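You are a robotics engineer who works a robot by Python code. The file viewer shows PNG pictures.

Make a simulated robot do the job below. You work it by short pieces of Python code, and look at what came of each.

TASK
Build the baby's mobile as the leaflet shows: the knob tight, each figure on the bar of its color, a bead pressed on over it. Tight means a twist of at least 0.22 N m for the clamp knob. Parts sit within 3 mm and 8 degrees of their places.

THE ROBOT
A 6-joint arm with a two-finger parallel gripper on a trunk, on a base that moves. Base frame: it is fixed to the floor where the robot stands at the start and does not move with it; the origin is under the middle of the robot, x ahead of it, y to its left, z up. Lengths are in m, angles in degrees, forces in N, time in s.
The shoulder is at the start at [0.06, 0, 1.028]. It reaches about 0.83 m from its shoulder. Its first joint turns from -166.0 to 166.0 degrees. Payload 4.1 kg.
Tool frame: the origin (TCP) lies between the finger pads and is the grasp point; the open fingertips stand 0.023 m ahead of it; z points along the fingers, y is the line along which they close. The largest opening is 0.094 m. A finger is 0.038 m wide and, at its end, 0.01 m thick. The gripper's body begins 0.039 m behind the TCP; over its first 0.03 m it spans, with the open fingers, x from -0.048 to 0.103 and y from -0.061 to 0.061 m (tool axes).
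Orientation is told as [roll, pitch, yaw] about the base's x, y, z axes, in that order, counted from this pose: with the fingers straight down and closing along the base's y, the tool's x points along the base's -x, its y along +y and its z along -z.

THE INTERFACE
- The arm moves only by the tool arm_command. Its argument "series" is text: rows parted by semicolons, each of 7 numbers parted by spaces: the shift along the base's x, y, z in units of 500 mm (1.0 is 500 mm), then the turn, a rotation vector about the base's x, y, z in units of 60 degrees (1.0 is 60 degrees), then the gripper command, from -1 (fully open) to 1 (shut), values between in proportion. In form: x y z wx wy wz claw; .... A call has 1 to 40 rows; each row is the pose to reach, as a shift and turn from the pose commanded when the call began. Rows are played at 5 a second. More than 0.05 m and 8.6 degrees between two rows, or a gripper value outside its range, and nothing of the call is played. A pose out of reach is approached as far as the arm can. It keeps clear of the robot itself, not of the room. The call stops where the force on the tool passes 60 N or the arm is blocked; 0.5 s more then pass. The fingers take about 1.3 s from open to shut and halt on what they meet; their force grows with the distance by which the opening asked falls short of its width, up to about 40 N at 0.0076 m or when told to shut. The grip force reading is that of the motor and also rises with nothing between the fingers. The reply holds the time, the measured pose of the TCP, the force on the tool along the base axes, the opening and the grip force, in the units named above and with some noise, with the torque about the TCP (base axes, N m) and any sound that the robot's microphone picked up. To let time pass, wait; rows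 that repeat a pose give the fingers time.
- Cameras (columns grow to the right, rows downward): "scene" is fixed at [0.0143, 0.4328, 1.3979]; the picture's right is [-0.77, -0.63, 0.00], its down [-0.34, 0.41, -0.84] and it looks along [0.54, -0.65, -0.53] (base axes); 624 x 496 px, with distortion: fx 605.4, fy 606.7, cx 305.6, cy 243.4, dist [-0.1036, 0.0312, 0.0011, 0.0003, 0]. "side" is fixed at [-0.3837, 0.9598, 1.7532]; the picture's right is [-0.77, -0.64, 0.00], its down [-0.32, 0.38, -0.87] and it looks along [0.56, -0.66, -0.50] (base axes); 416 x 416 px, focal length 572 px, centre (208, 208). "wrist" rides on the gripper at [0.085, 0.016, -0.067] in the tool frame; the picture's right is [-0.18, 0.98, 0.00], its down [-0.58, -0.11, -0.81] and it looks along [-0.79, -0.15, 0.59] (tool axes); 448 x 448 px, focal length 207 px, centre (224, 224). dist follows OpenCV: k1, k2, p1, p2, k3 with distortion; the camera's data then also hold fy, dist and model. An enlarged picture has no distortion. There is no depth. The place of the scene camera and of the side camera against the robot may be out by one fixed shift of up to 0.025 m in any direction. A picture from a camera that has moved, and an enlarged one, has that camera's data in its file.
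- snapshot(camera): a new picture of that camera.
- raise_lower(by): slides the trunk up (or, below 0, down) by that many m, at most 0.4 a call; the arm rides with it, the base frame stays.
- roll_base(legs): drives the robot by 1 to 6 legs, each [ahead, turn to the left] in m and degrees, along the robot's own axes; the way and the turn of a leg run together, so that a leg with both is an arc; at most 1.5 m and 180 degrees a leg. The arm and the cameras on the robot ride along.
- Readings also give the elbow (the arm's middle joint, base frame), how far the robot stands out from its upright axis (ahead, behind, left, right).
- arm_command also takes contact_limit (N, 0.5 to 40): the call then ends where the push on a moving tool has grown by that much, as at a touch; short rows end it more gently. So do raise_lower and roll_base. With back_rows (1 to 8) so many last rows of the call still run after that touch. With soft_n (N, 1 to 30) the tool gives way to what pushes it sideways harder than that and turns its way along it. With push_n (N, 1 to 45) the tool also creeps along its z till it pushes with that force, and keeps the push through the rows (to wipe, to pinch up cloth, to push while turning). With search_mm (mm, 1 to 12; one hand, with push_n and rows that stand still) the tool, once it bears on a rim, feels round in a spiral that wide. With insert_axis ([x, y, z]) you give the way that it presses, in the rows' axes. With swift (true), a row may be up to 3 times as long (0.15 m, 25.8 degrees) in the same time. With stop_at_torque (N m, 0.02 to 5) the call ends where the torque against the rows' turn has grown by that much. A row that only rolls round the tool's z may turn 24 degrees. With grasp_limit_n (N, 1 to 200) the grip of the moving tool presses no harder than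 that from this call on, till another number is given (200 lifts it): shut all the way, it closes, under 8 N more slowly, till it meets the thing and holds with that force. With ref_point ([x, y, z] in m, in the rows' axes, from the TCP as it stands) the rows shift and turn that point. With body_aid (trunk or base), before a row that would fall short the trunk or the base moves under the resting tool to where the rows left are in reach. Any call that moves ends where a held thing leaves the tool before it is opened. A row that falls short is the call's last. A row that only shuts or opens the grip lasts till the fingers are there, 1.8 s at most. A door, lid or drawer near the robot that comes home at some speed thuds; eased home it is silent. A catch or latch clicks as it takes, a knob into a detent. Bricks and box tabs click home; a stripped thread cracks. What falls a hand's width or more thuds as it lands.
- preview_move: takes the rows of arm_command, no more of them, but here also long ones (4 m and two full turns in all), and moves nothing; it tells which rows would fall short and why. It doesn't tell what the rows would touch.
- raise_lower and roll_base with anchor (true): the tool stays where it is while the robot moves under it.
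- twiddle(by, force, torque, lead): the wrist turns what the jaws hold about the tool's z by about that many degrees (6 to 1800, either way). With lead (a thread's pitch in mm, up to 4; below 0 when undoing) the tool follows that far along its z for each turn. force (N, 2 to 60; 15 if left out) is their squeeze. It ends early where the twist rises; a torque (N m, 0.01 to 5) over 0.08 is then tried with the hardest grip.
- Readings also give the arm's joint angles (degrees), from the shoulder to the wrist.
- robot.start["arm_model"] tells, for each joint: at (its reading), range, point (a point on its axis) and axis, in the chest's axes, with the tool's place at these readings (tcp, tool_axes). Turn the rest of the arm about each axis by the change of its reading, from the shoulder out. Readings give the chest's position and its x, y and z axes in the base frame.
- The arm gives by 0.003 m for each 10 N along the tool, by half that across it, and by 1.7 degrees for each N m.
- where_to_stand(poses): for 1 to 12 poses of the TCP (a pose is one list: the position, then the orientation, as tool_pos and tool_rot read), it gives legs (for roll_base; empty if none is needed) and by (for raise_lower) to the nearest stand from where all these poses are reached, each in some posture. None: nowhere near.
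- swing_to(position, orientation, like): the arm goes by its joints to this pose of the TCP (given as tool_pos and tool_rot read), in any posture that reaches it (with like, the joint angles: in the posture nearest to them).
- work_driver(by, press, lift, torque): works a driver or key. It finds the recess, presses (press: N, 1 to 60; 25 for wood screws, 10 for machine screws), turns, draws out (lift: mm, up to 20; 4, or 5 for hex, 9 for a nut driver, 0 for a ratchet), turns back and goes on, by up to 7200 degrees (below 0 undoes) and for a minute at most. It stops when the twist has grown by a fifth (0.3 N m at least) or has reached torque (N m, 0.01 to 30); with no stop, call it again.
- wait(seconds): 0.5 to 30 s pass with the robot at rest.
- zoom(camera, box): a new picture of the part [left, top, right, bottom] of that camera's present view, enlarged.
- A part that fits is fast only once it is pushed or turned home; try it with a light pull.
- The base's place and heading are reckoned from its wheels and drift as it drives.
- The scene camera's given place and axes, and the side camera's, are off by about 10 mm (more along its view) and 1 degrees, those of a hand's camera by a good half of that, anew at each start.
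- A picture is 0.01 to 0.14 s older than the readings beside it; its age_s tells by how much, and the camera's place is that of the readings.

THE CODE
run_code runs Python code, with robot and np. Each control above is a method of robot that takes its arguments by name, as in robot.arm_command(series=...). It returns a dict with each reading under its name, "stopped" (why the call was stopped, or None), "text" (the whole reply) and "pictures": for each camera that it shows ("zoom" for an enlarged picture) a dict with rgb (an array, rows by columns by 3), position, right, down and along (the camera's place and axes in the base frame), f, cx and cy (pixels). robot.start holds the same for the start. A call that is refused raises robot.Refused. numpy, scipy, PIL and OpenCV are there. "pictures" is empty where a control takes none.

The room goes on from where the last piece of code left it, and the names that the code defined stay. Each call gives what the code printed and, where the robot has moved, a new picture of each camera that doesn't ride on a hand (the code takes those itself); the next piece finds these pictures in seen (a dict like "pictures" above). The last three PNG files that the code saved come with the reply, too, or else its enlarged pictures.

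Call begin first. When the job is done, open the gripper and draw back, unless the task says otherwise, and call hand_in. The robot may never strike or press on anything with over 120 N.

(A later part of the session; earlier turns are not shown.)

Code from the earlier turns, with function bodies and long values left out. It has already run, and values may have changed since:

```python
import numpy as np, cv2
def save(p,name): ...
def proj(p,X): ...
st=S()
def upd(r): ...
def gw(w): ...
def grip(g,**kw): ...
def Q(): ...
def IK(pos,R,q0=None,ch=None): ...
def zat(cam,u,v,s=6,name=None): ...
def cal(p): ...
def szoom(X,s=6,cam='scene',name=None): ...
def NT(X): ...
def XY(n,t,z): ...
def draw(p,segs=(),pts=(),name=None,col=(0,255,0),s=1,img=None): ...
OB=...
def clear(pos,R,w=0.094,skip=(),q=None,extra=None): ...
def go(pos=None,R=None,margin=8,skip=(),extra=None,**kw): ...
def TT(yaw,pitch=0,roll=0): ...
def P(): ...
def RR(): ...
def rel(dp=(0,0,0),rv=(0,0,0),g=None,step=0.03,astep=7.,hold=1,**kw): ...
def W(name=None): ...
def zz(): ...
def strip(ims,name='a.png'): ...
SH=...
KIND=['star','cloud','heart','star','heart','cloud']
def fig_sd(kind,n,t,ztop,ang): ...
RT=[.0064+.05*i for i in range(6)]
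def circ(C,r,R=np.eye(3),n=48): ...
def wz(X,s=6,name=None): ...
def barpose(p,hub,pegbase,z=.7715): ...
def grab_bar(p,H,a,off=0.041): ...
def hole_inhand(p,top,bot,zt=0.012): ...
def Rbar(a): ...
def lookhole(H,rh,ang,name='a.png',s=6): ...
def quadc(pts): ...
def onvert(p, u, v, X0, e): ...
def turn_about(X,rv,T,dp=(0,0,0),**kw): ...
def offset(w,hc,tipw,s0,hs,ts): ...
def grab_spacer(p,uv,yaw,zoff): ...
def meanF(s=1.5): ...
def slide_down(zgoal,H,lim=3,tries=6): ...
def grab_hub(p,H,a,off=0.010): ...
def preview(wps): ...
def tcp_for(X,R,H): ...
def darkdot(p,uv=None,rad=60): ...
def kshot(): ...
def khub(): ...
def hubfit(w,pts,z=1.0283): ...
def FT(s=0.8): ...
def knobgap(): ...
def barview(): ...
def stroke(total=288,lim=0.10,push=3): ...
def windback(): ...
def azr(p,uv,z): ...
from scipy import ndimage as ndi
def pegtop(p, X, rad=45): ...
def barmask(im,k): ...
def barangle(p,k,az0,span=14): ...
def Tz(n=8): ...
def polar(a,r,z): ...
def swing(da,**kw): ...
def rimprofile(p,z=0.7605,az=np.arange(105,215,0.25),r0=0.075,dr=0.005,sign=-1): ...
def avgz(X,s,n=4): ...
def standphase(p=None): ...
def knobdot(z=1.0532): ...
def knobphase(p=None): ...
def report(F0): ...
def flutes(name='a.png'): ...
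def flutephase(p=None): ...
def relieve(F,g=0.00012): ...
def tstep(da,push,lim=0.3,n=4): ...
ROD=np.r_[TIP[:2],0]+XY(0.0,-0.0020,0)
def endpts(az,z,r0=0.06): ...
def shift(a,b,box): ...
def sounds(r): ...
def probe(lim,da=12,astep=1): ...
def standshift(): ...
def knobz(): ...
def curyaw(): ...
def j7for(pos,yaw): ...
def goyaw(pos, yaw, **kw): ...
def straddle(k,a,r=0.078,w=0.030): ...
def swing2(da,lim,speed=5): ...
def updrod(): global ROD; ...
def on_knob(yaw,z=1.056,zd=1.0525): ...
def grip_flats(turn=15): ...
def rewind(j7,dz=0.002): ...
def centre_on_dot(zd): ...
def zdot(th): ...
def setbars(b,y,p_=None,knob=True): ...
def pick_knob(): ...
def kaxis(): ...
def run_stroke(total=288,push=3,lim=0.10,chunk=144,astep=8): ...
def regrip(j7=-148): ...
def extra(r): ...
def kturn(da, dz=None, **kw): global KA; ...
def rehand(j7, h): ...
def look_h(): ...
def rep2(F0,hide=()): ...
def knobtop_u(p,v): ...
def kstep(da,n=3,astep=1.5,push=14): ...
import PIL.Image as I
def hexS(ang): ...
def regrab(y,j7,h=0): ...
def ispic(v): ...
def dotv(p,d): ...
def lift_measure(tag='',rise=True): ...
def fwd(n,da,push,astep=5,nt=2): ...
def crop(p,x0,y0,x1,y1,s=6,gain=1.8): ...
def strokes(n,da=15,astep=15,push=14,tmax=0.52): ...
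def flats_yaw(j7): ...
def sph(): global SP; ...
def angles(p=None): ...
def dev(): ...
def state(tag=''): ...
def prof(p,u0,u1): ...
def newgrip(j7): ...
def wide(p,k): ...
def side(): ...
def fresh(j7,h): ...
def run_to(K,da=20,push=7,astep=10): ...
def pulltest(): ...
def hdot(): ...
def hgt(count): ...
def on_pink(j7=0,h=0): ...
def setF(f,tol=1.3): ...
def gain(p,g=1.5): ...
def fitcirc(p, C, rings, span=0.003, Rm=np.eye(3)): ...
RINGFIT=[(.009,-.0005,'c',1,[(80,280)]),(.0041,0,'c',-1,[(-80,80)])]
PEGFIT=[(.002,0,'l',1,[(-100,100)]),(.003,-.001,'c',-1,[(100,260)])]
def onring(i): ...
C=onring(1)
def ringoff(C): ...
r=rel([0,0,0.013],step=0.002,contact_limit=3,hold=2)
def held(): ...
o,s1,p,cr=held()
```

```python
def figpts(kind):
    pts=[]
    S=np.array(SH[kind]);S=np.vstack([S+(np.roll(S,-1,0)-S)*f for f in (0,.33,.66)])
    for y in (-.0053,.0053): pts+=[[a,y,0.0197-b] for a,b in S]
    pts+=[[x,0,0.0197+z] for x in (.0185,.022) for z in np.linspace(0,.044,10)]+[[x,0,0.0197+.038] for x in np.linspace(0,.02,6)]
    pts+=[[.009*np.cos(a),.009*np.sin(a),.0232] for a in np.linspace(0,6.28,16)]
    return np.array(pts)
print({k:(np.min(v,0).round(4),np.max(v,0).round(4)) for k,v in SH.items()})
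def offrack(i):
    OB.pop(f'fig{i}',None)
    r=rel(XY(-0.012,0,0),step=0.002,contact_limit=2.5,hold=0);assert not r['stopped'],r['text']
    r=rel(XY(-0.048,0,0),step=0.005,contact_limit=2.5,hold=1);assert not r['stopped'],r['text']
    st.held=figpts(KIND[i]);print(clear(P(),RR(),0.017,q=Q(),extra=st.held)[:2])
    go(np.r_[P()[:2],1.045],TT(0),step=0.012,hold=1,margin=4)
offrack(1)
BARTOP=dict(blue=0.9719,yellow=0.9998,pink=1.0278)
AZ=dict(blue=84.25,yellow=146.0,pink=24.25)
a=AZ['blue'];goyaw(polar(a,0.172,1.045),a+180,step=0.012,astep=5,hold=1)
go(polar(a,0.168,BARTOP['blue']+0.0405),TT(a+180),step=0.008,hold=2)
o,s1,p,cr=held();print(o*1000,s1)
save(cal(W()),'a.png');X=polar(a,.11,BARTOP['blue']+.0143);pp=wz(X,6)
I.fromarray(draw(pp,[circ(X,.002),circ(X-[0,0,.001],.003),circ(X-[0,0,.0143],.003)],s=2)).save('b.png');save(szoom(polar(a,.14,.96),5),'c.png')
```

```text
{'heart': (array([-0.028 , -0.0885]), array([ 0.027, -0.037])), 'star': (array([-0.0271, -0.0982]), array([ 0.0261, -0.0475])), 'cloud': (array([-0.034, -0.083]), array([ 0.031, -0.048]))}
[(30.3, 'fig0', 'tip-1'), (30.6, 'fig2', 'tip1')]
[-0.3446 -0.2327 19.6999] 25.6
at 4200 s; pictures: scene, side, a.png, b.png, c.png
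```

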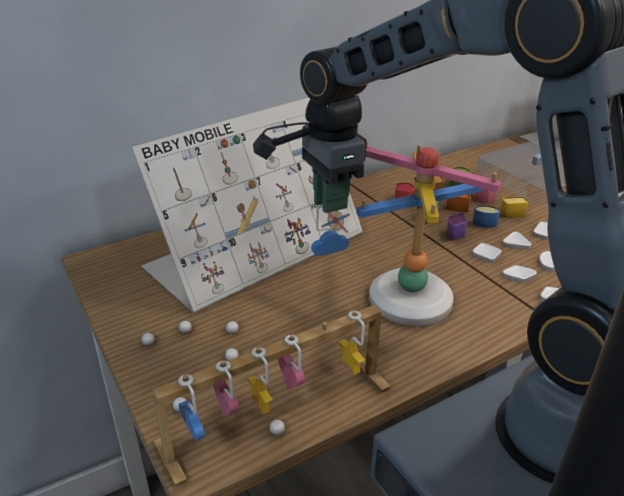

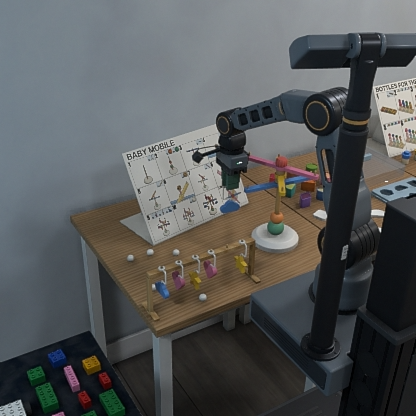

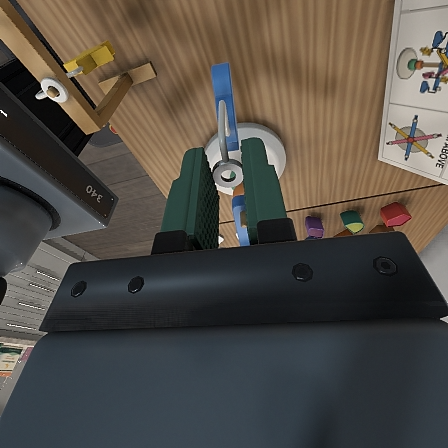

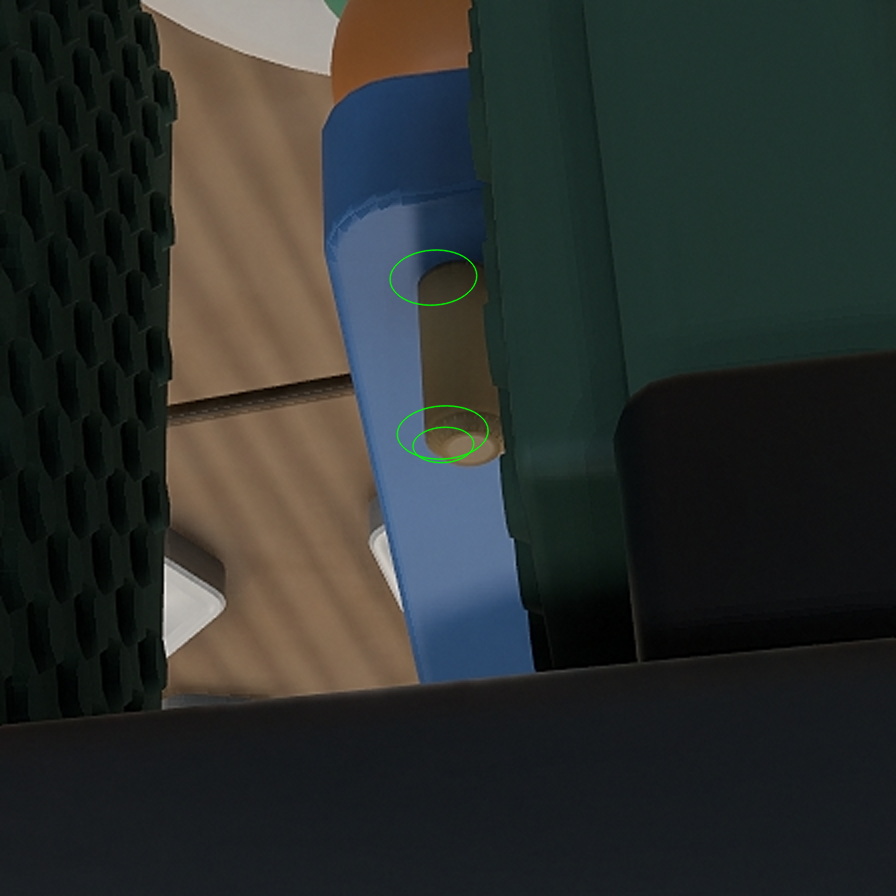

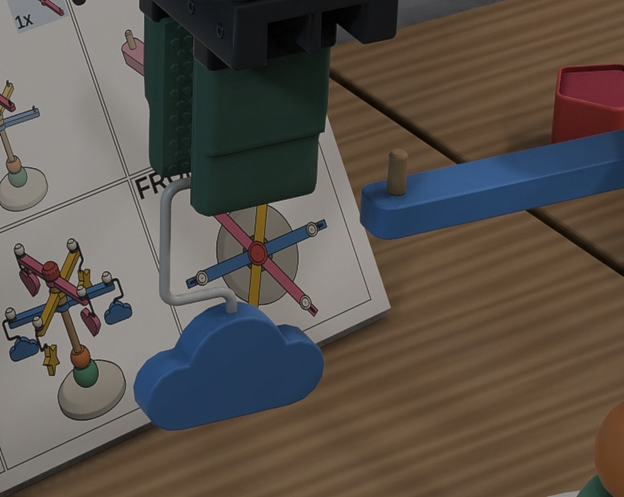

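```python
def chroma(p):
    g=cv2.GaussianBlur(p['rgb'].astype(np.float32),(0,0),0.9)+4;L=np.log(g);m=L.mean(2,keepdims=True);return np.concatenate([(L-m)*2.5,m],2)
def samp(im,p,X):
    uv=proj(p,X)-0.5;return np.stack([ndi.map_coordinates(im[...,c],uv[:,::-1].T,order=1,mode='nearest') for c in range(im.shape[2])],1)
def escore(im,p,A,B): return np.clip(np.linalg.norm(samp(im,p,A)-samp(im,p,B),axis=1),0,0.5).sum()
RP=0.0028
def pegedges(p,X,base=True,k=0.0002):
    e=(p['position']-X)*[1,1,0];e/=np.linalg.norm(e);s=np.cross([0,0,1],e);up=np.array([0,0,1.]);Pt=[];N=[]
    for sg in (-1,1):
        for z in np.linspace(-.0135 if base else -.008,-.0015,14): Pt.append(X+s*sg*RP+up*z);N.append(s*sg)
    for a in np.radians(np.linspace(-70,70,15)):
        d=e*np.cos(a)+s*np.sin(a)
        if base: Pt.append(X+d*RP-up*.0143);N.append(d)
        d=-e*np.cos(a)+s*np.sin(a);Pt.append(X+d*(RP-.0009*np.cos(a)**2)-up*.001*np.sin(a)**2);N.append(d)
    Pt=np.array(Pt);N=np.array(N);return Pt-N*k,Pt+N*k
def fitpeg(p,X,span=0.004,base=True):
    im=chroma(p);c=np.array(X,float)
    for sp,n in ((span,17),(span/7,7),(span/28,5)):
        G=[c+[x,y,0] for x in np.linspace(-sp,sp,n) for y in np.linspace(-sp,sp,n)];S=[escore(im,p,*pegedges(p,x,base,max(0.0002,sp/n))) for x in G];c=G[int(np.argmax(S))]
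    return c,round(max(S),1)
def wireedges(p,c,R,phi,k=0.0002):
    u=R@[np.cos(phi),np.sin(phi),0];dn=R[:,2];Pt=[];N=[]
    for X,ax in [(c+u*r+dn*.0017,u) for r in np.linspace(.010,.015,6)]+[(c+u*.0203+dn*z,dn) for z in np.linspace(.008,.034,14)]:
        n=np.cross(ax,X-p['position']);n/=np.linalg.norm(n)
        for sg in (-1,1): Pt.append(X+n*sg*.00165);N.append(n*sg)
    Pt=np.array(Pt);N=np.array(N);return Pt-N*k,Pt+N*k
def hookangle(o):
    w=cal(W());X=w['T']+w['R']@[.016,0,0.032];p=cal(zat('wrist',*proj(w,X)[0],4));c=p['T']+p['R']@o;im=chroma(p)
    A=np.arange(-12,12,0.25);S=ndi.gaussian_filter1d([escore(im,p,*wireedges(p,c,p['R'],np.radians(a))) for a in A],1);a=A[S.argmax()]
    E=wireedges(p,c,p['R'],np.radians(a),0)[0];return a,round(S.max(),1),draw(p,[E[0::2],E[1::2]])
def showpeg(p,X):
    E=pegedges(p,X,True,0)[0];return draw(p,[E[:14],E[14:28],E[28::2],E[29::2]])
phi,s_,im1=hookangle(o);print('hook',phi,s_)
go(polar(a,0.132,BARTOP['blue']+0.0405),TT(a+180),step=0.005,hold=2,margin=1,contact_limit=2.5)
pp=wz(X,6);Xp,s_=fitpeg(pp,X);print(NT(Xp),NT(X),s_,pp['R'].T@(Xp-pp['T'])*1000)
strip([im1,showpeg(pp,Xp)],'a.png');save(szoom(polar(a,.12,.965),6),'c.png')
```

```text
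hook 1.25 14.4
[ 0.543  -0.0991  0.9862] [ 0.5418 -0.0979  0.9862] 19.9 [-22.334    1.9964  24.8399]
at 4202 s; pictures: scene, side, a.png, c.png
```

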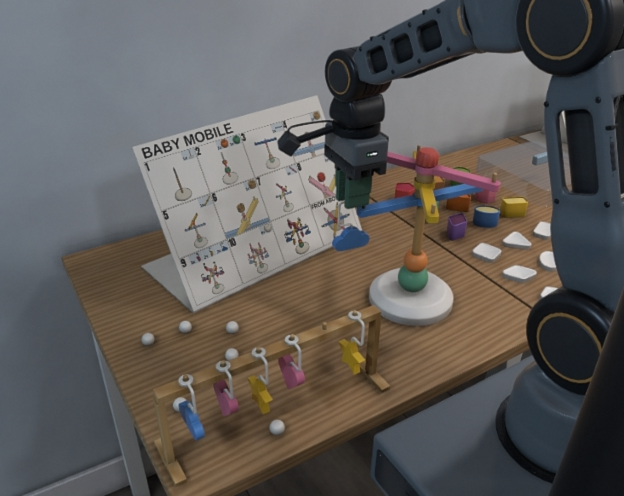

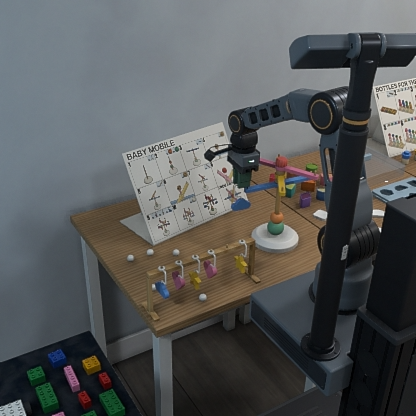

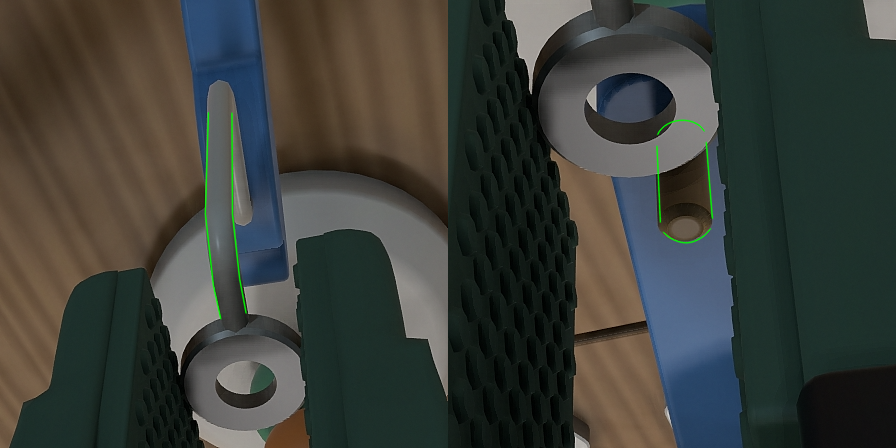

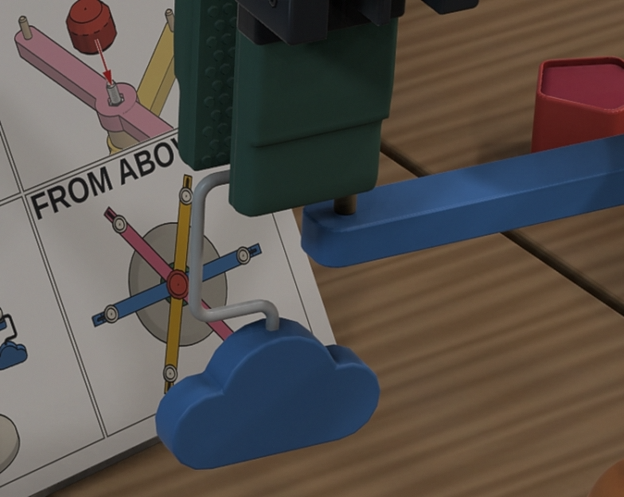

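```python
dp=Xp-(pp['T']+pp['R']@o)
r=rel([0,0,0.0015],hold=0);r=rel([dp[0],dp[1],0],step=0.003,contact_limit=2.5,hold=2);print(r['stopped'],NT(P()))
o2,s1,p,cr=held();Xb=np.r_[cr[:2],Xp[2]]
I.fromarray(draw(p,[circ(Xb-[0,0,.0143],RP),circ(cr,.0041)],s=2)).save('a.png')
r=rel([0,0,-0.008],step=0.001,contact_limit=2,hold=2);print(r['stopped'],NT(P()),meanF(0.5))
o2,s1,p,cr=held();print(o2*1000);save(p,'b.png');save(szoom(polar(a,.12,.965),6),'c.png')
```

```text
None [ 0.544  -0.0981  1.0128]
None [ 0.5433 -0.0997  1.0044] [ 0.2354 -0.1937 -0.11  ]
[-0.3529  0.0181 19.7007]
at 4207 s; pictures: scene, side, a.png, b.png, c.png
```

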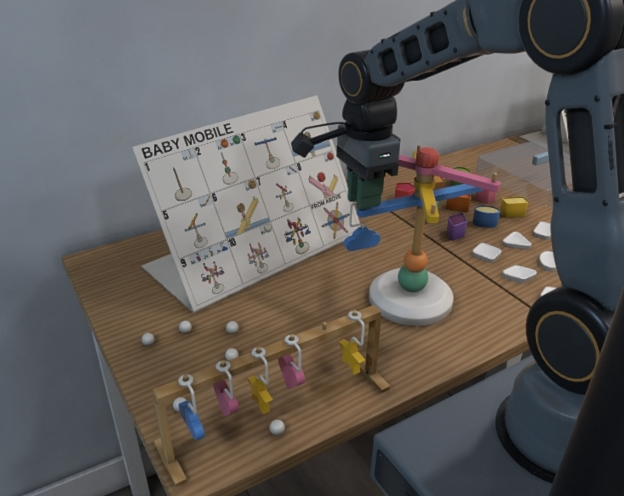

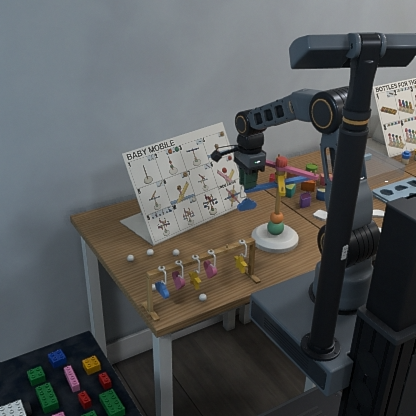

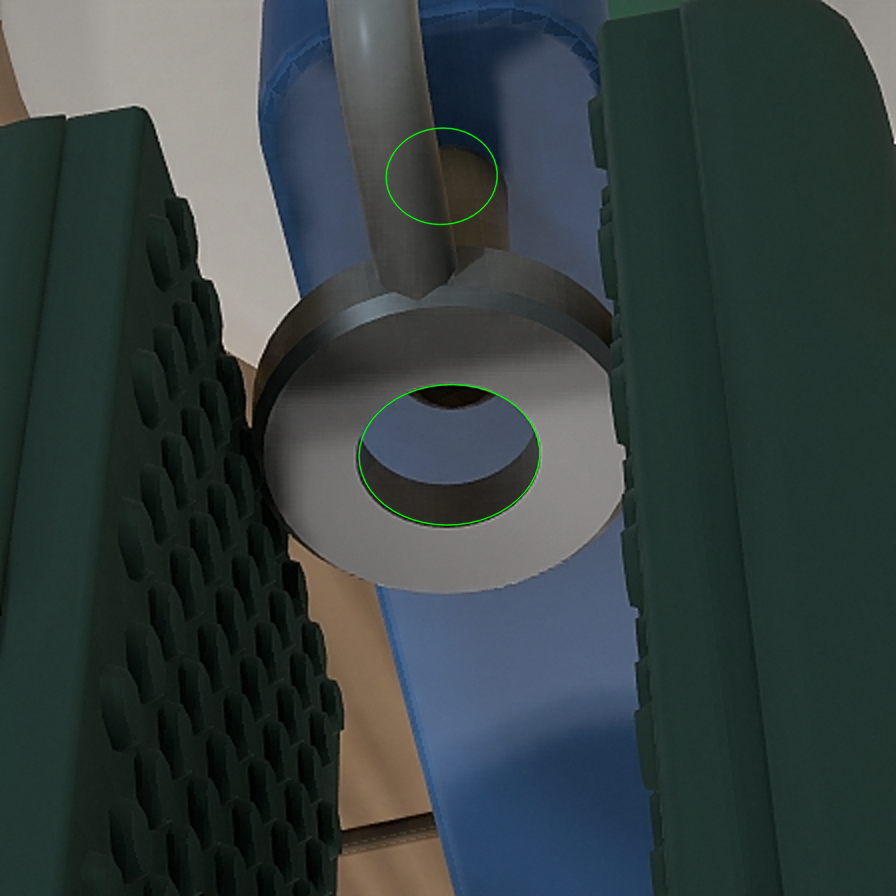

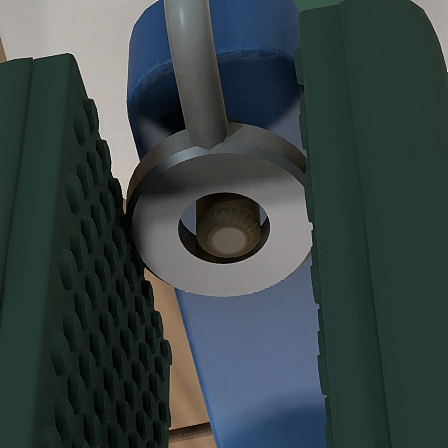

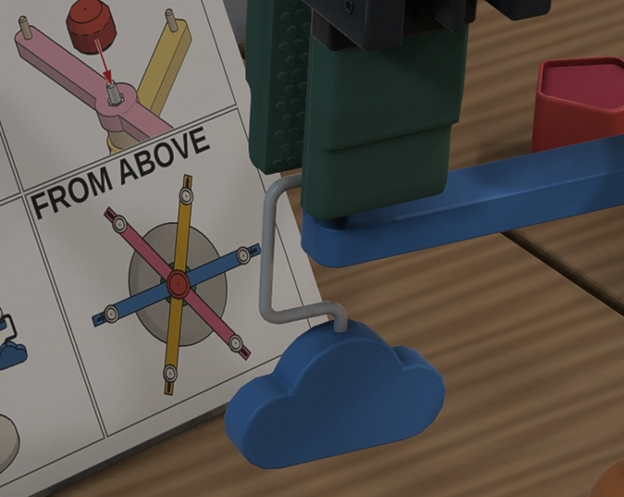

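```python
r=rel([0,0,-0.012],step=0.001,contact_limit=1.5,hold=1);print(bool(r['stopped']),NT(P()),meanF(0.5))
r=grip(gw(0.0195));r=grip(gw(0.026));st.held=None;print(r['width'],meanF(0.5))
rel([0,0,0.006],step=0.002,hold=0);rel([0,0,0.02],step=0.006,hold=2)
def checkfig(k,a):
    C=polar(a,.11,BARTOP[k]+.0035);p=wz(C,6)
    cr,s1=fitcirc(p,C,[(.009,-.0005,'l',0,[(80,280)]),(.0041,0,'l',0,[(-80,80)])],span=0.004);Xp,s2=fitpeg(p,np.r_[cr[:2],BARTOP[k]+.0143],span=0.002,base=False)
    w=cal(zat('wrist',*proj(cal(W()),cr+p['R']@[.016,0,.012])[0],4));im=chroma(w);R0=TT(a+180)
    A=np.arange(-15,15,0.25);S=ndi.gaussian_filter1d([escore(im,w,*wireedges(w,cr,R0,np.radians(x))) for x in A],1);ph=A[S.argmax()]
    az=np.degrees(np.arctan2(*NT(Xp-ROD)[1::-1]));print('ring',NT(cr),'peg',NT(Xp),'r',round(np.hypot(*(Xp-ROD)[:2]),4),'az',round(az,2),'hook az',round(a-ph,2),round(S.max(),1))
    E=wireedges(w,cr,R0,np.radians(ph),0)[0];return Xp,np.hstack([draw(p,[circ(cr-[0,0,.0005],.009),circ(Xp,.0018)]),draw(w,[E[0::2],E[1::2]])])
PEGS={}
Xp,im=checkfig('blue',a);PEGS['blue',0]=Xp;I.fromarray(im).save('a.png');save(szoom(polar(a,.12,.955),6),'c.png');print(dev())
```

```text
True [ 0.5428 -0.0999  0.9951] [-0.1564 -0.1343  0.55  ]
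0.0259 [0.2217 0.3062 0.56  ]
ring [ 0.543  -0.1     0.9754] peg [ 0.5432 -0.1006  0.9862] r 0.1074 az 83.39 hook az 82.5 13.0
[ -0.2    1.05 -14.33]
at 4216 s; pictures: scene, side, a.png, c.png
```

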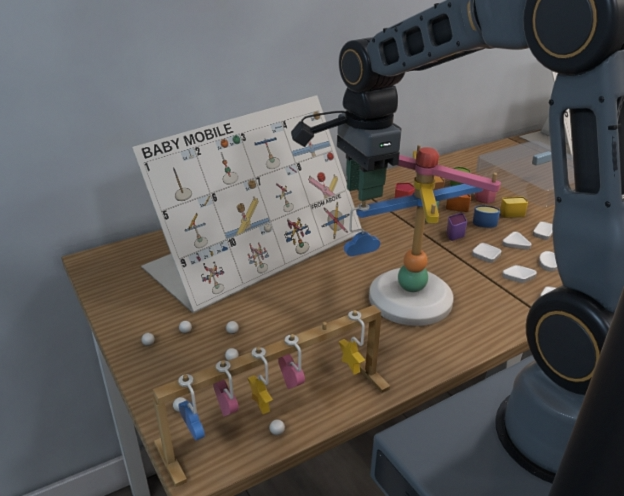

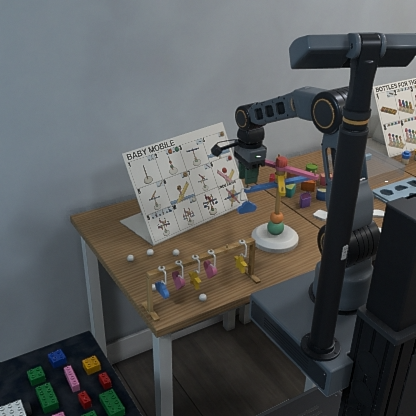

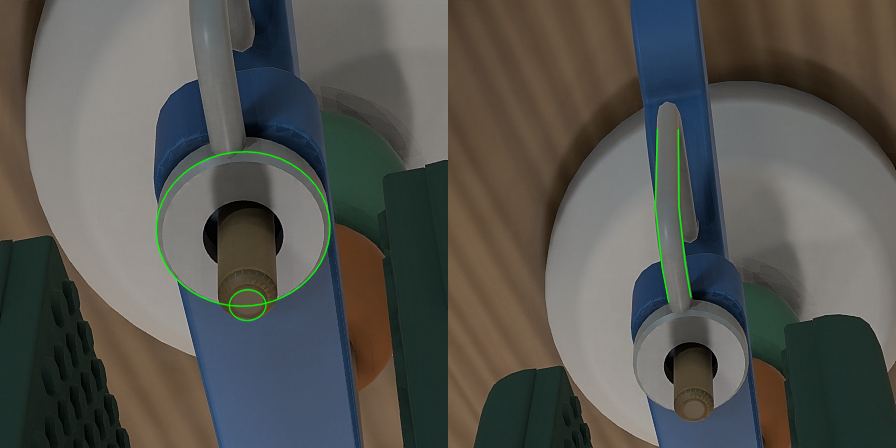

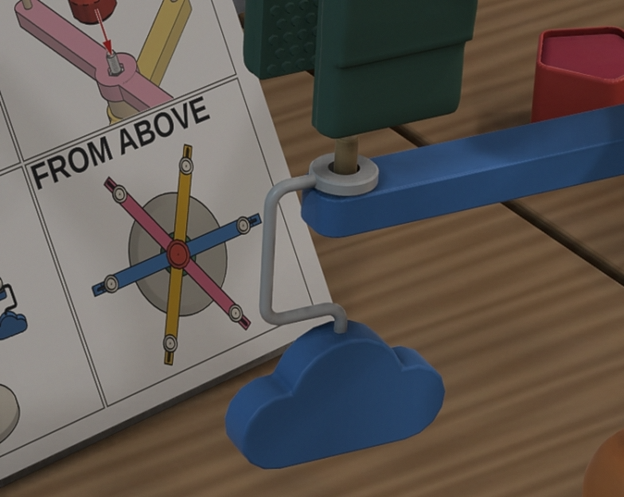

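```python
KOF=dict(blue='cloud',yellow='star',pink='heart')
def regfig(k,e):
    X=PEGS[k,e];n,t=NT(X)[:2];OB[f'{k}{e}']=fig_sd(KOF[k],n,t,BARTOP[k]+.0035,AZ[k]+180*e)
regfig('blue',0)
def getfig(i):
    z=max(P()[2],1.10);go(np.r_[P()[:2],z],RR(),step=0.012,hold=0,margin=3)
    goyaw(XY(0.4133,RT[i]-.0012,z),0,g=gw(0.03),step=0.025,astep=8,hold=0)
    go(XY(0.4133,RT[i]-.0012,0.96),TT(0),step=0.02,hold=0);go(XY(0.4133,RT[i]-.0012,0.935),TT(0),step=0.01,hold=2,margin=5)
    C=onring(i)
    for j in range(3):
        o,dp,s1,p=ringoff(C);print(o*1000,s1)
        if abs(o[1])<0.0006: break
        rel([dp[0],dp[1],0.0003 if j==0 else 0],hold=2)
    grip(gw(0.021));r=grip(gw(0.014));print('grip',r['width'],r['grip_force'],meanF(0.5));assert r['width']>0.016
    r=rel([0,0,0.013],step=0.002,contact_limit=3,hold=2);assert not r['stopped'] and r['width']>0.016
    o,s1,p,cr=held();print('held',o*1000,s1,r['width']);return o,p
o,p=getfig(5);save(p,'a.png');save(szoom(XY(0.4133,RT[5],.87),6),'c.png')
```

```text
ring [0.4132 0.2551 0.8935] 22.5 peg [0.4131 0.2552 0.8995] 16.7 off [-2.5024  0.5285]
ring [0.4128 0.254  0.8935] 22.4 peg [0.4128 0.254  0.8995] 13.0 off [ 0.3344 -1.2327]
touch [0.4136 0.2557 0.9125] [0.3, 0.4, 0.6] True
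[ 0.6369 -0.5916 19.6994] 22.2
grip 0.0171 15.7 [ 0.0174 -0.2696  0.33  ]
held [ 0.6867  0.1071 19.7019] 13.6 0.0171
at 4233 s; pictures: scene, side, a.png, c.png
```

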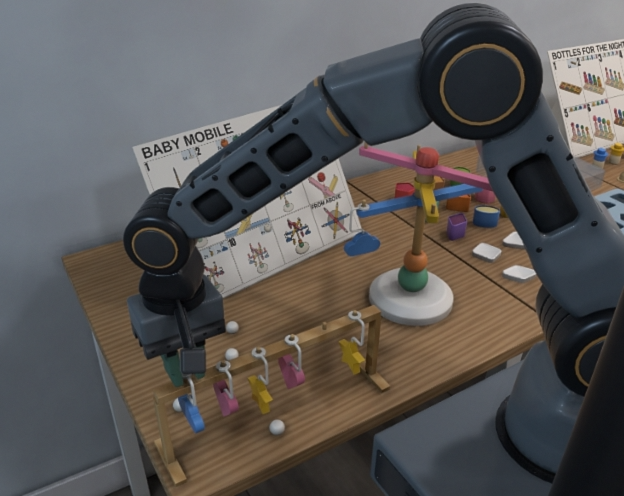

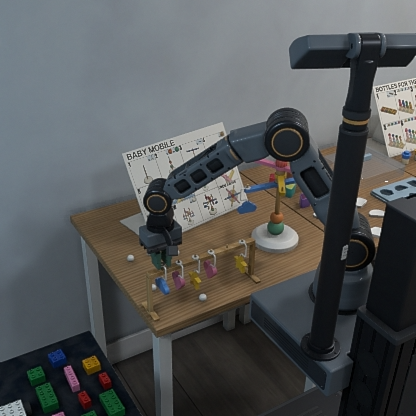

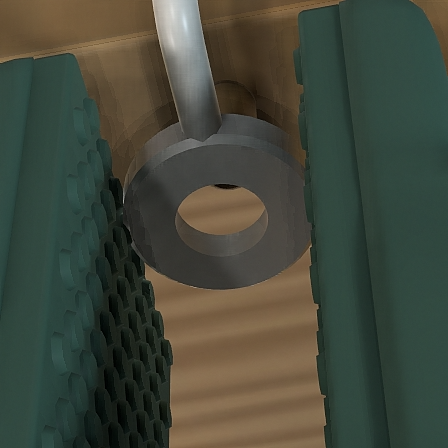

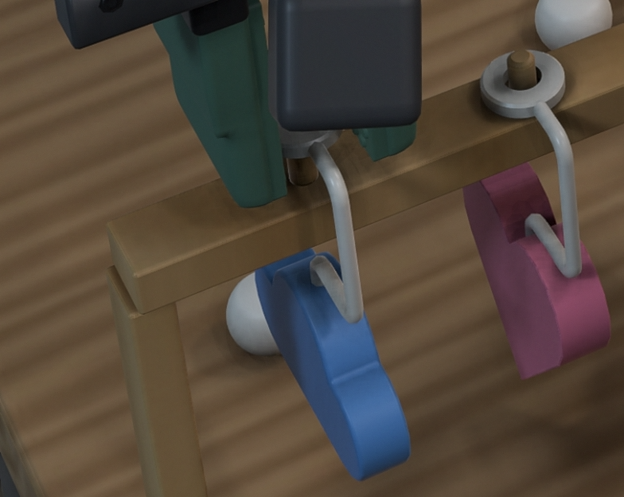

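```python
def carry(k,e,zhi=1.185):
    a=AZ[k]+180*e
    go(XY(*(NT(P())[:2]*[0,1]+[0.40,0]),zhi),TT(0),step=0.015,hold=0)
    goyaw(polar(a,0.17,zhi),a+180,step=0.015,astep=5,hold=0)
    go(polar(a,0.168,BARTOP[k]+0.0425),TT(a+180),step=0.012,hold=2,margin=5)
def approach(k,e):
    a=AZ[k]+180*e;o,s1,p,cr=held();phi,s_,im1=hookangle(o);print('held',o*1000,s1,'hook',phi,s_)
    assert abs(phi)<8
    go(polar(a,0.132,BARTOP[k]+0.0425),TT(a+180+phi),step=0.005,hold=2,margin=1,contact_limit=2.5)
    X=polar(a,.109,BARTOP[k]+.0143);pp=wz(X,6);Xp,s_=fitpeg(pp,X,base=False);print('peg',NT(Xp),'model',NT(X),s_,pp['R'].T@(Xp-pp['T'])*1000)
    strip([im1,showpeg(pp,Xp)],'a.png');save(szoom(polar(a,.12,BARTOP[k]-.01),6),'c.png');return o,Xp,pp
offrack(5);carry('blue',1);o,Xp,pp=approach('blue',1);print(Q())
```

```text
[(28.6, 'rack', 'held'), (30.0, 'fig4', 'tip-1')]
held [ 0.2039 -0.2403 19.7   ] 7.9 hook -1.25 12.2
peg [ 0.5166 -0.3164  0.9862] model [ 0.5199 -0.3158  0.9862] 18.1 [-19.5892   3.2326  28.0378]
[  30.1   16.8   99.    -0.1   64.2 -113.2]
at 4257 s; pictures: scene, side, a.png, c.png
```

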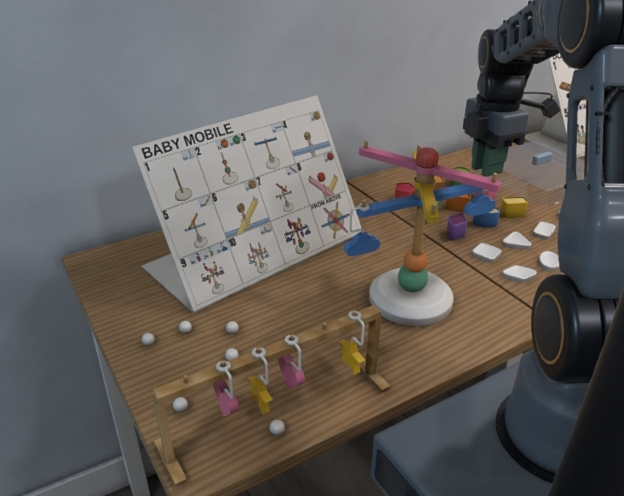

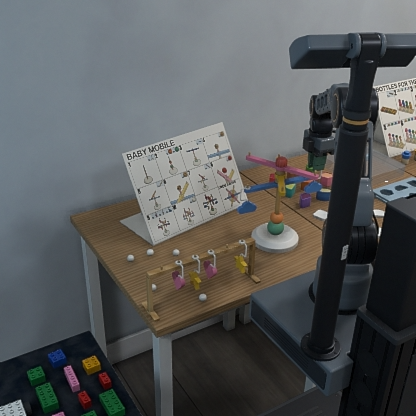

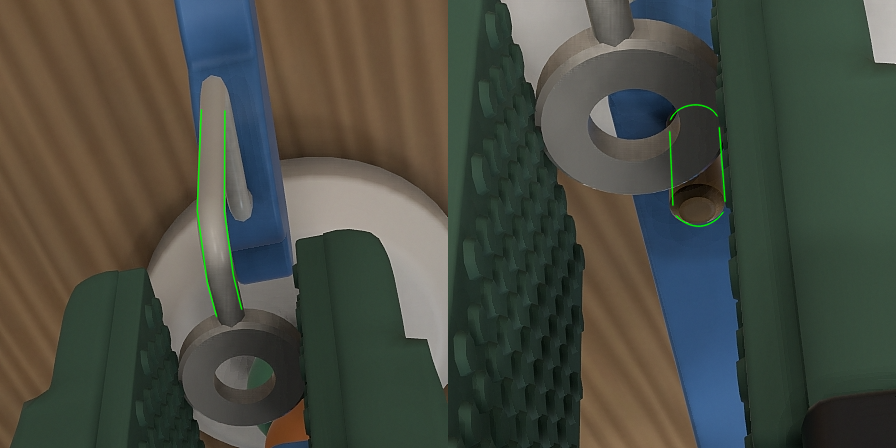

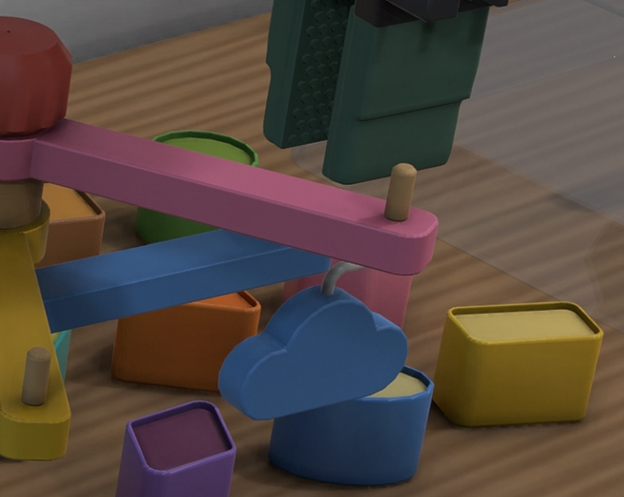

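```python
def lower(k,e,o,Xp,pp,dyaw=0):
    dp=Xp-(pp['T']+pp['R']@o)
    r=rel([dp[0],dp[1],0],[0,0,dyaw],step=0.003,contact_limit=2.5,hold=2);assert not r['stopped'],r['text']
    o1,s1,p1,cr=held();z0=P()[2]
    r=rel([0,0,BARTOP[k]+0.0325-p1['T'][2]],step=0.001,contact_limit=2,hold=2);F=meanF(0.5);print('stage 1',bool(r['stopped']),NT(P()),F)
    o2,s1,p2,cr=held();print(o1*1000,o2*1000);strip([p1,p2],'b.png')
    return not r['stopped'] and np.linalg.norm(o2-o1)<0.0009
def finish(k,e):
    a=AZ[k]+180*e
    r=rel([0,0,-0.013],step=0.001,contact_limit=1.5,hold=1);print('touch',bool(r['stopped']),NT(P()),meanF(0.5));assert r['stopped'] and abs(P()[2]-BARTOP[k]-.0232)<.002
    grip(gw(0.0195));r=grip(gw(0.026));st.held=None
    rel([0,0,0.006],step=0.002,hold=0);rel([0,0,0.02],step=0.006,hold=2)
    Xp,im=checkfig(k,a);PEGS[k,e]=Xp;regfig(k,e);I.fromarray(im).save('a.png');save(szoom(polar(a,.11,BARTOP[k]-.03),6),'c.png')
ROD=XY(0.5299,-0.2081,0);AZ=dict(blue=83.0,yellow=144.8,pink=23.0);setbars(AZ['blue'],AZ['yellow'],AZ['pink'])
if lower('blue',1,o,Xp,pp,-1.25): finish('blue',1)
```

```text
stage 1 False [ 0.5179 -0.3172  1.005 ] [-0.0548 -0.1916 -0.31  ]
[ 0.4651 -0.1935 19.6971] [ 0.4078 -0.3044 19.6975]
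touch True [ 0.5174 -0.3174  0.9948] [ 0.101   0.3329 -0.1   ]
ring [ 0.5179 -0.3172  0.9754] peg [ 0.5172 -0.3167  0.9862] r 0.1094 az -96.67 hook az 262.5 13.2
at 4270 s; pictures: scene, side, b.png, a.png, c.png
```

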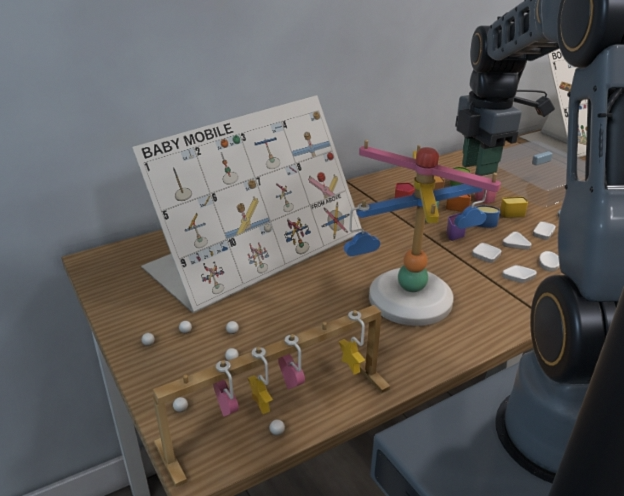

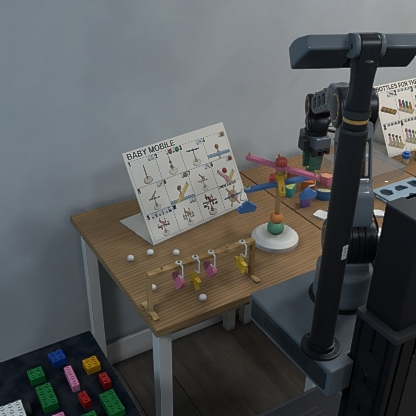

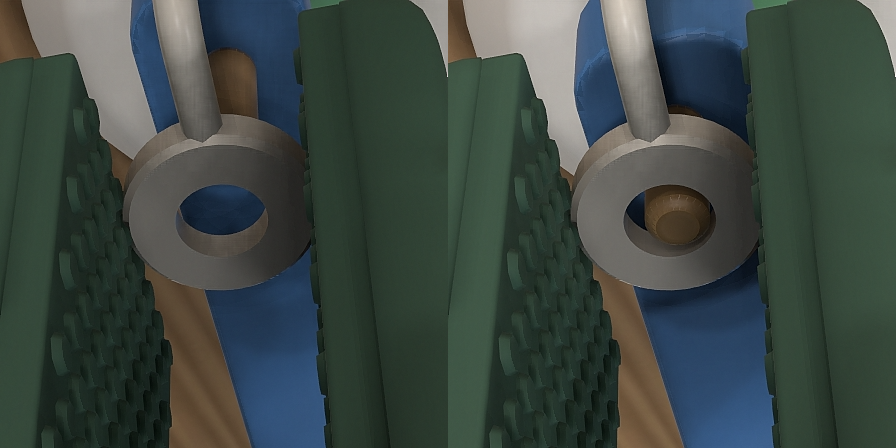

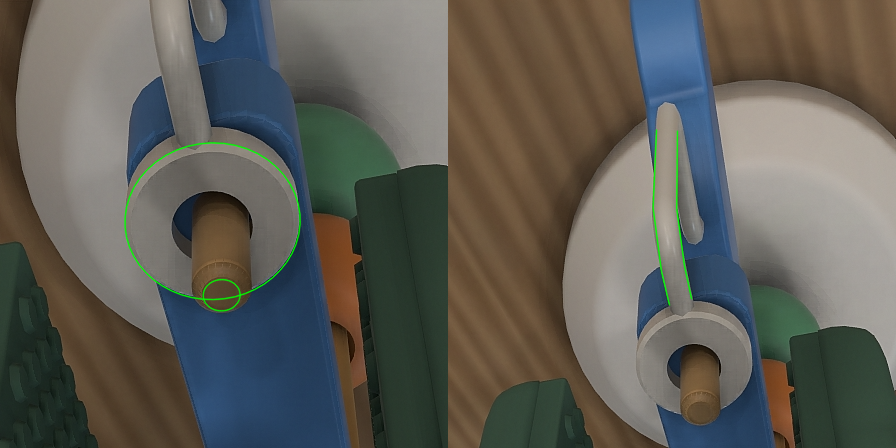

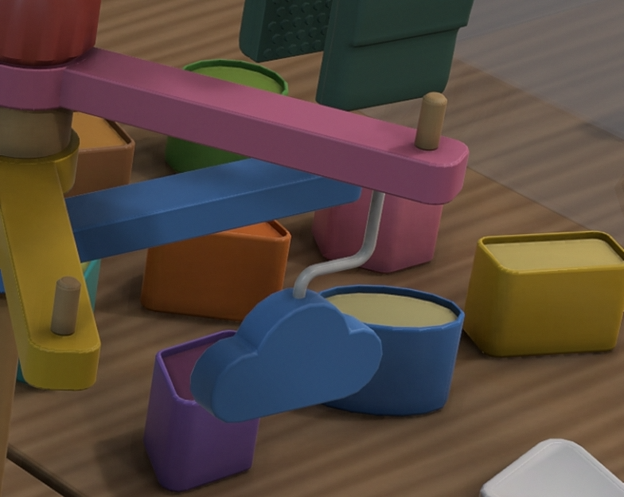

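```python
o,p=getfig(3);save(p,'b.png');offrack(3);carry('yellow',1);o,Xp,pp=approach('yellow',1);print(Q())
```

```text
ring [0.4134 0.1552 0.8935] 22.5 peg [0.4134 0.1553 0.8995] 18.6 off [ 0.4361 -0.3303]
ring [0.4116 0.155  0.8935] 22.3 peg [0.4118 0.1551 0.8995] 13.6 off [-1.191  -0.2613]
touch [0.4122 0.1548 0.913 ] [0.0, -0.6, 0.0] True
[-0.8422  0.4429 19.6999] 20.7
grip 0.0175 15.8 [-0.1518 -0.3043  0.51  ]
held [-0.3     0.2637 19.7   ] 12.1 0.0175
[(30.1, 'fig4', 'tip1'), (30.4, 'fig2', 'tip-1')]
Traceback (most recent call last):
  File "code284", line 1, in <module>
    o,p=getfig(3);save(p,'b.png');offrack(3);carry('yellow',1);o,Xp,pp=approach('yellow',1);print(Q())
                                             ~~~~~^^^^^^^^^^^^
  File "code282", line 4, in carry
    goyaw(polar(a,0.17,zhi),a+180,step=0.015,astep=5,hold=0)
    ~~~~~^^^^^^^^^^^^^^^^^^^^^^^^^^^^^^^^^^^^^^^^^^^^^^^^^^^
  File "code188", line 10, in goyaw
    for i in range(1,n+1): r=go(p0+(pos-p0)*i/n,TT(y0+(y1-y0)*i/n),hold=hold if i==n else 0,**kw)
                             ~~^^^^^^^^^^^^^^^^^^^^^^^^^^^^^^^^^^^^^^^^^^^^^^^^^^^^^^^^^^^^^^^^^^
  File "code30", line 78, in go
    if c[0][0]<margin or e>1: raise RuntimeError(f'not safe: {c} ik {e} {q.round(0)}')
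                              ^^^^^^^^^^^^^^^^^^^^^^^^^^^^^^^^^^^^^^^^^^^^^^^^^^^^^^^^
RuntimeError: not safe: [(39.4, 'pink', 'held', 0.5), (43.7, 'knob', 'held', 0.36), (56.3, 'yellow', 'held', 0.86)] ik 9.2 [  20.   52.   13.    0.  113. -165.]
at 4301 s; pictures: scene, side, b.png
```

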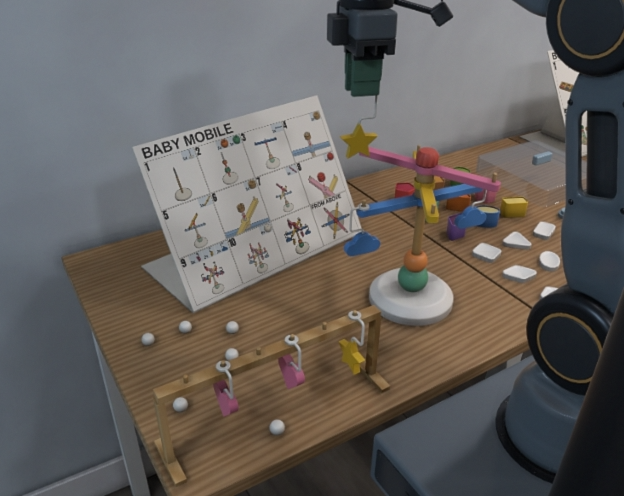

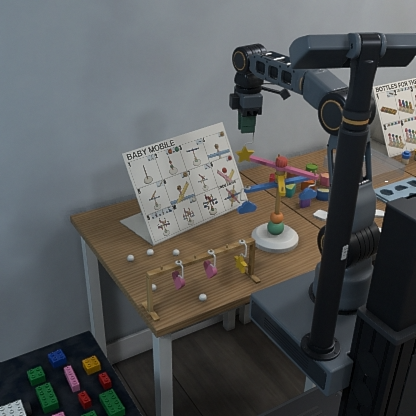

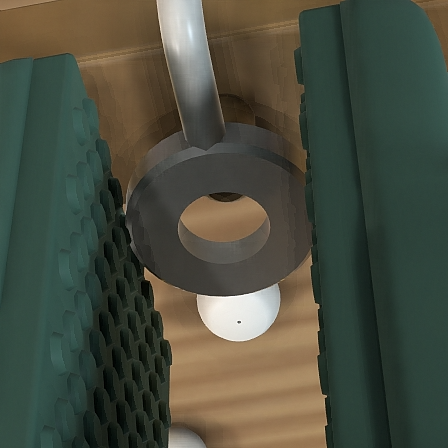

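```python
print([ (j['range']) for j in robot.start['arm_model']['joints']] if 'joints' in robot.start['arm_model'] else robot.start['arm_model'].keys())
def j7for(pos,yaw):
    d=NT(pos)[:2]-[0.074,-0.111];return np.degrees(np.arctan2(d[1],d[0]))-1.8-yaw
print(NT(P()),curyaw(),Q(),j7for(P(),curyaw()))
a=324.8
for r_,z,dy in [(0.06,1.18,-10),(0.12,1.155,-6),(0.168,1.135,-4),(0.168,1.0423,-4),(0.132,1.0423,0),(0.109,1.0423,0),(0.109,1.023,0)]:
    G=polar(a,r_,z);R=TT(a+180+dy);q,e=IK(G,R,np.r_[18,40,40,0,90,-150]);print(r_,z,round(e,1),q.round(1),clear(G,R,0.017,q=q,extra=st.held)[:2])
```

```text
dict_keys(['at', 'range', 'point', 'axis', 'slides', 'tcp', 'tool_axes'])
[ 0.5339 -0.0765  1.1853] 72.30941260953941 [ -5.3   5.2  84.5  -0.1  90.4 -67.3] -69.81624801947174
0.06 1.18 0.0 [  16.1   17.6   69.4    0.    93.  -151.2] [(26.2, 'knob', 'held'), (42.9, 'pink', 'held')]
0.12 1.155 0.0 [  18.2   30.1   55.3    0.    94.7 -157.4] [(25.3, 'yellow', 'held'), (76.4, 'knob', 'held')]
0.168 1.135 0.0 [  19.6   43.6   36.4    0.   100.  -160.8] [(36.3, 'yellow', 'held'), (110.3, 'pink', 'held')]
0.168 1.0423 0.0 [  19.6   40.    58.4    0.    81.6 -160.8] [(35.4, 'yellow', 'tip1'), (103.0, 'pink', 'rail')]
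0.132 1.0423 0.0 [  18.6   32.    71.4    0.    76.6 -163.7] [(9.4, 'yellow', 'tip-1'), (74.5, 'pink', 'rail')]
0.109 1.0423 0.0 [  17.9   27.5   78.4    0.    74.1 -163. ] [(4.9, 'yellow', 'held'), (57.7, 'pink', 'fin-1')]
0.109 1.023 0.0 [  17.9   28.2   80.6    0.    71.2 -163. ] [(0.3, 'yellow', 'held'), (49.2, 'knob', 'box')]
at 4301 s; pictures: none, as the robot has not moved
```

```python
print(robot.start['arm_model']['range'])
for r_,z,dy in [(0.06,1.18,-10),(0.12,1.16,-6),(0.168,1.14,-4)]: go(polar(a,r_,z),TT(a+180+dy),step=0.012,astep=5,hold=0)
go(polar(a,0.168,1.0423),TT(a+180-4),step=0.012,hold=2)
def approach(k,e,lim=None,dz=0.0425):
    a=AZ[k]+180*e;o,s1,p,cr=held();phi,s_,im1=hookangle(o);print('held',o*1000,s1,'hook',phi,s_)
    assert abs(phi)<8
    if lim is not None: phi=min(phi,lim)
    go(polar(a,0.134,BARTOP[k]+dz),TT(a+180+phi),step=0.005,hold=2,margin=1,contact_limit=2.5)
    X=polar(a,.109,BARTOP[k]+.0143);pp=wz(X,6);Xp,s_=fitpeg(pp,X,base=False);print('peg',NT(Xp),'model',NT(X),s_,pp['R'].T@(Xp-pp['T'])*1000)
    strip([im1,showpeg(pp,Xp)],'a.png');save(szoom(polar(a,.12,BARTOP[k]-.01),6),'c.png');return o,Xp,pp
o,Xp,pp=approach('yellow',1,lim=0);print(Q())
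```

```text
[[-164.0, 164.0], [-84.0, 118.0], [0.0, 0.0], [2.0, 147.0], [-164.0, 164.0], [-115.0, 115.0], [-172.0, 172.0]]
held [-0.4876  0.0364 19.7007] 9.2 hook -1.5 12.3
peg [ 0.6206 -0.2706  1.0141] model [ 0.619  -0.2709  1.0141] 18.1 [-23.5881   0.6442  30.4161]
[  18.4   32.    71.2   -0.3   76.7 -162.1]
at 4312 s; pictures: scene, side, a.png, c.png
```

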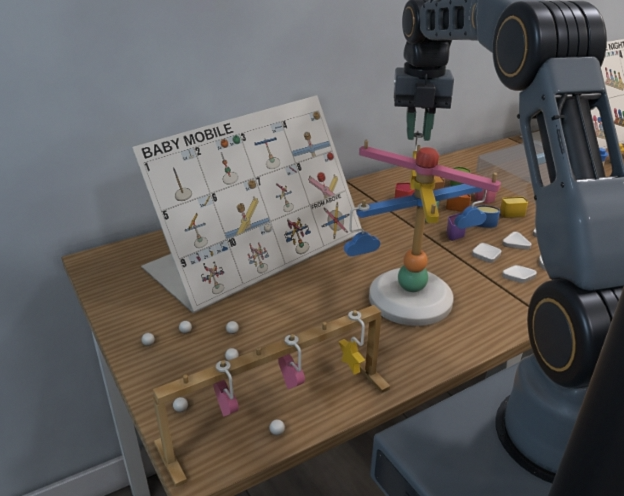

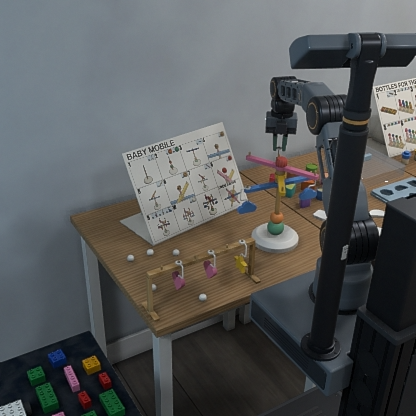

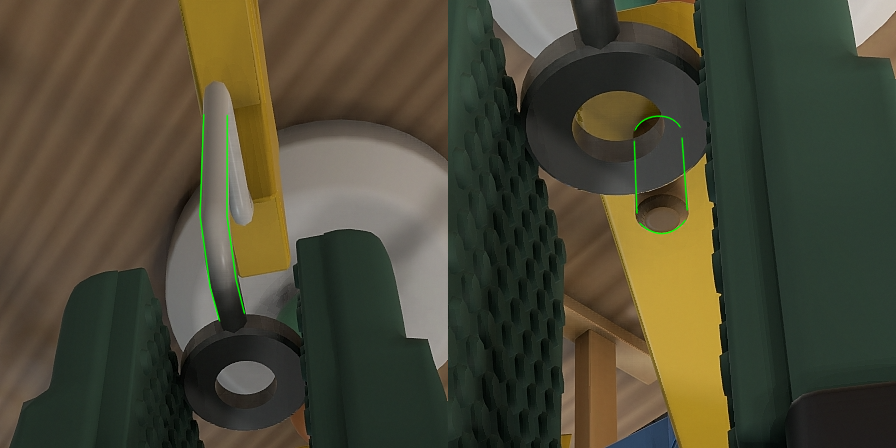

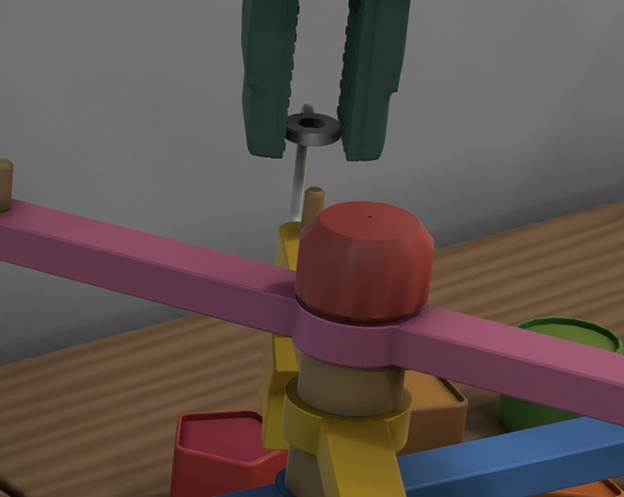

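```python
def pegavg(k,Xp,pp,n=2):
    L=[pp['R'].T@(Xp-pp['T'])];Ts=[pp['T']]
    for i in range(n):
        upd(robot.wait(seconds=0.5));p=wz(Xp,6);X,s_=fitpeg(p,Xp,span=0.002,base=False);L.append(p['R'].T@(X-p['T']));Ts.append(p['T'])
    print(np.round(np.array(L)*1000,1).tolist(),np.round(np.array(Ts)[:,2],4));q=dict(pp);q['T']=np.mean(Ts,0);return q['T']+q['R']@np.mean(L,0),q
Xp,pp=pegavg('yellow',Xp,pp)
if lower('yellow',1,o,Xp,pp,0.5): finish('yellow',1)
```

```text
[[-23.6, 0.6, 30.4], [-23.7, 0.6, 30.4], [-23.7, 0.7, 30.3]] [1.0446 1.0445 1.0445]
stage 1 False [ 0.6208 -0.2706  1.0337] [ 0.0297  0.0108 -0.11  ]
[-0.647  -0.4493 19.6953] [-0.3635 -0.0157 19.6986]
touch True [ 0.6218 -0.2712  1.0222] [-0.3123  0.0815  0.51  ]
ring [ 0.6201 -0.2708  1.0033] peg [ 0.6196 -0.2699  1.0141] r 0.1089 az -34.56 hook az 324.05 11.8
at 4326 s; pictures: scene, side, b.png, a.png, c.png
```

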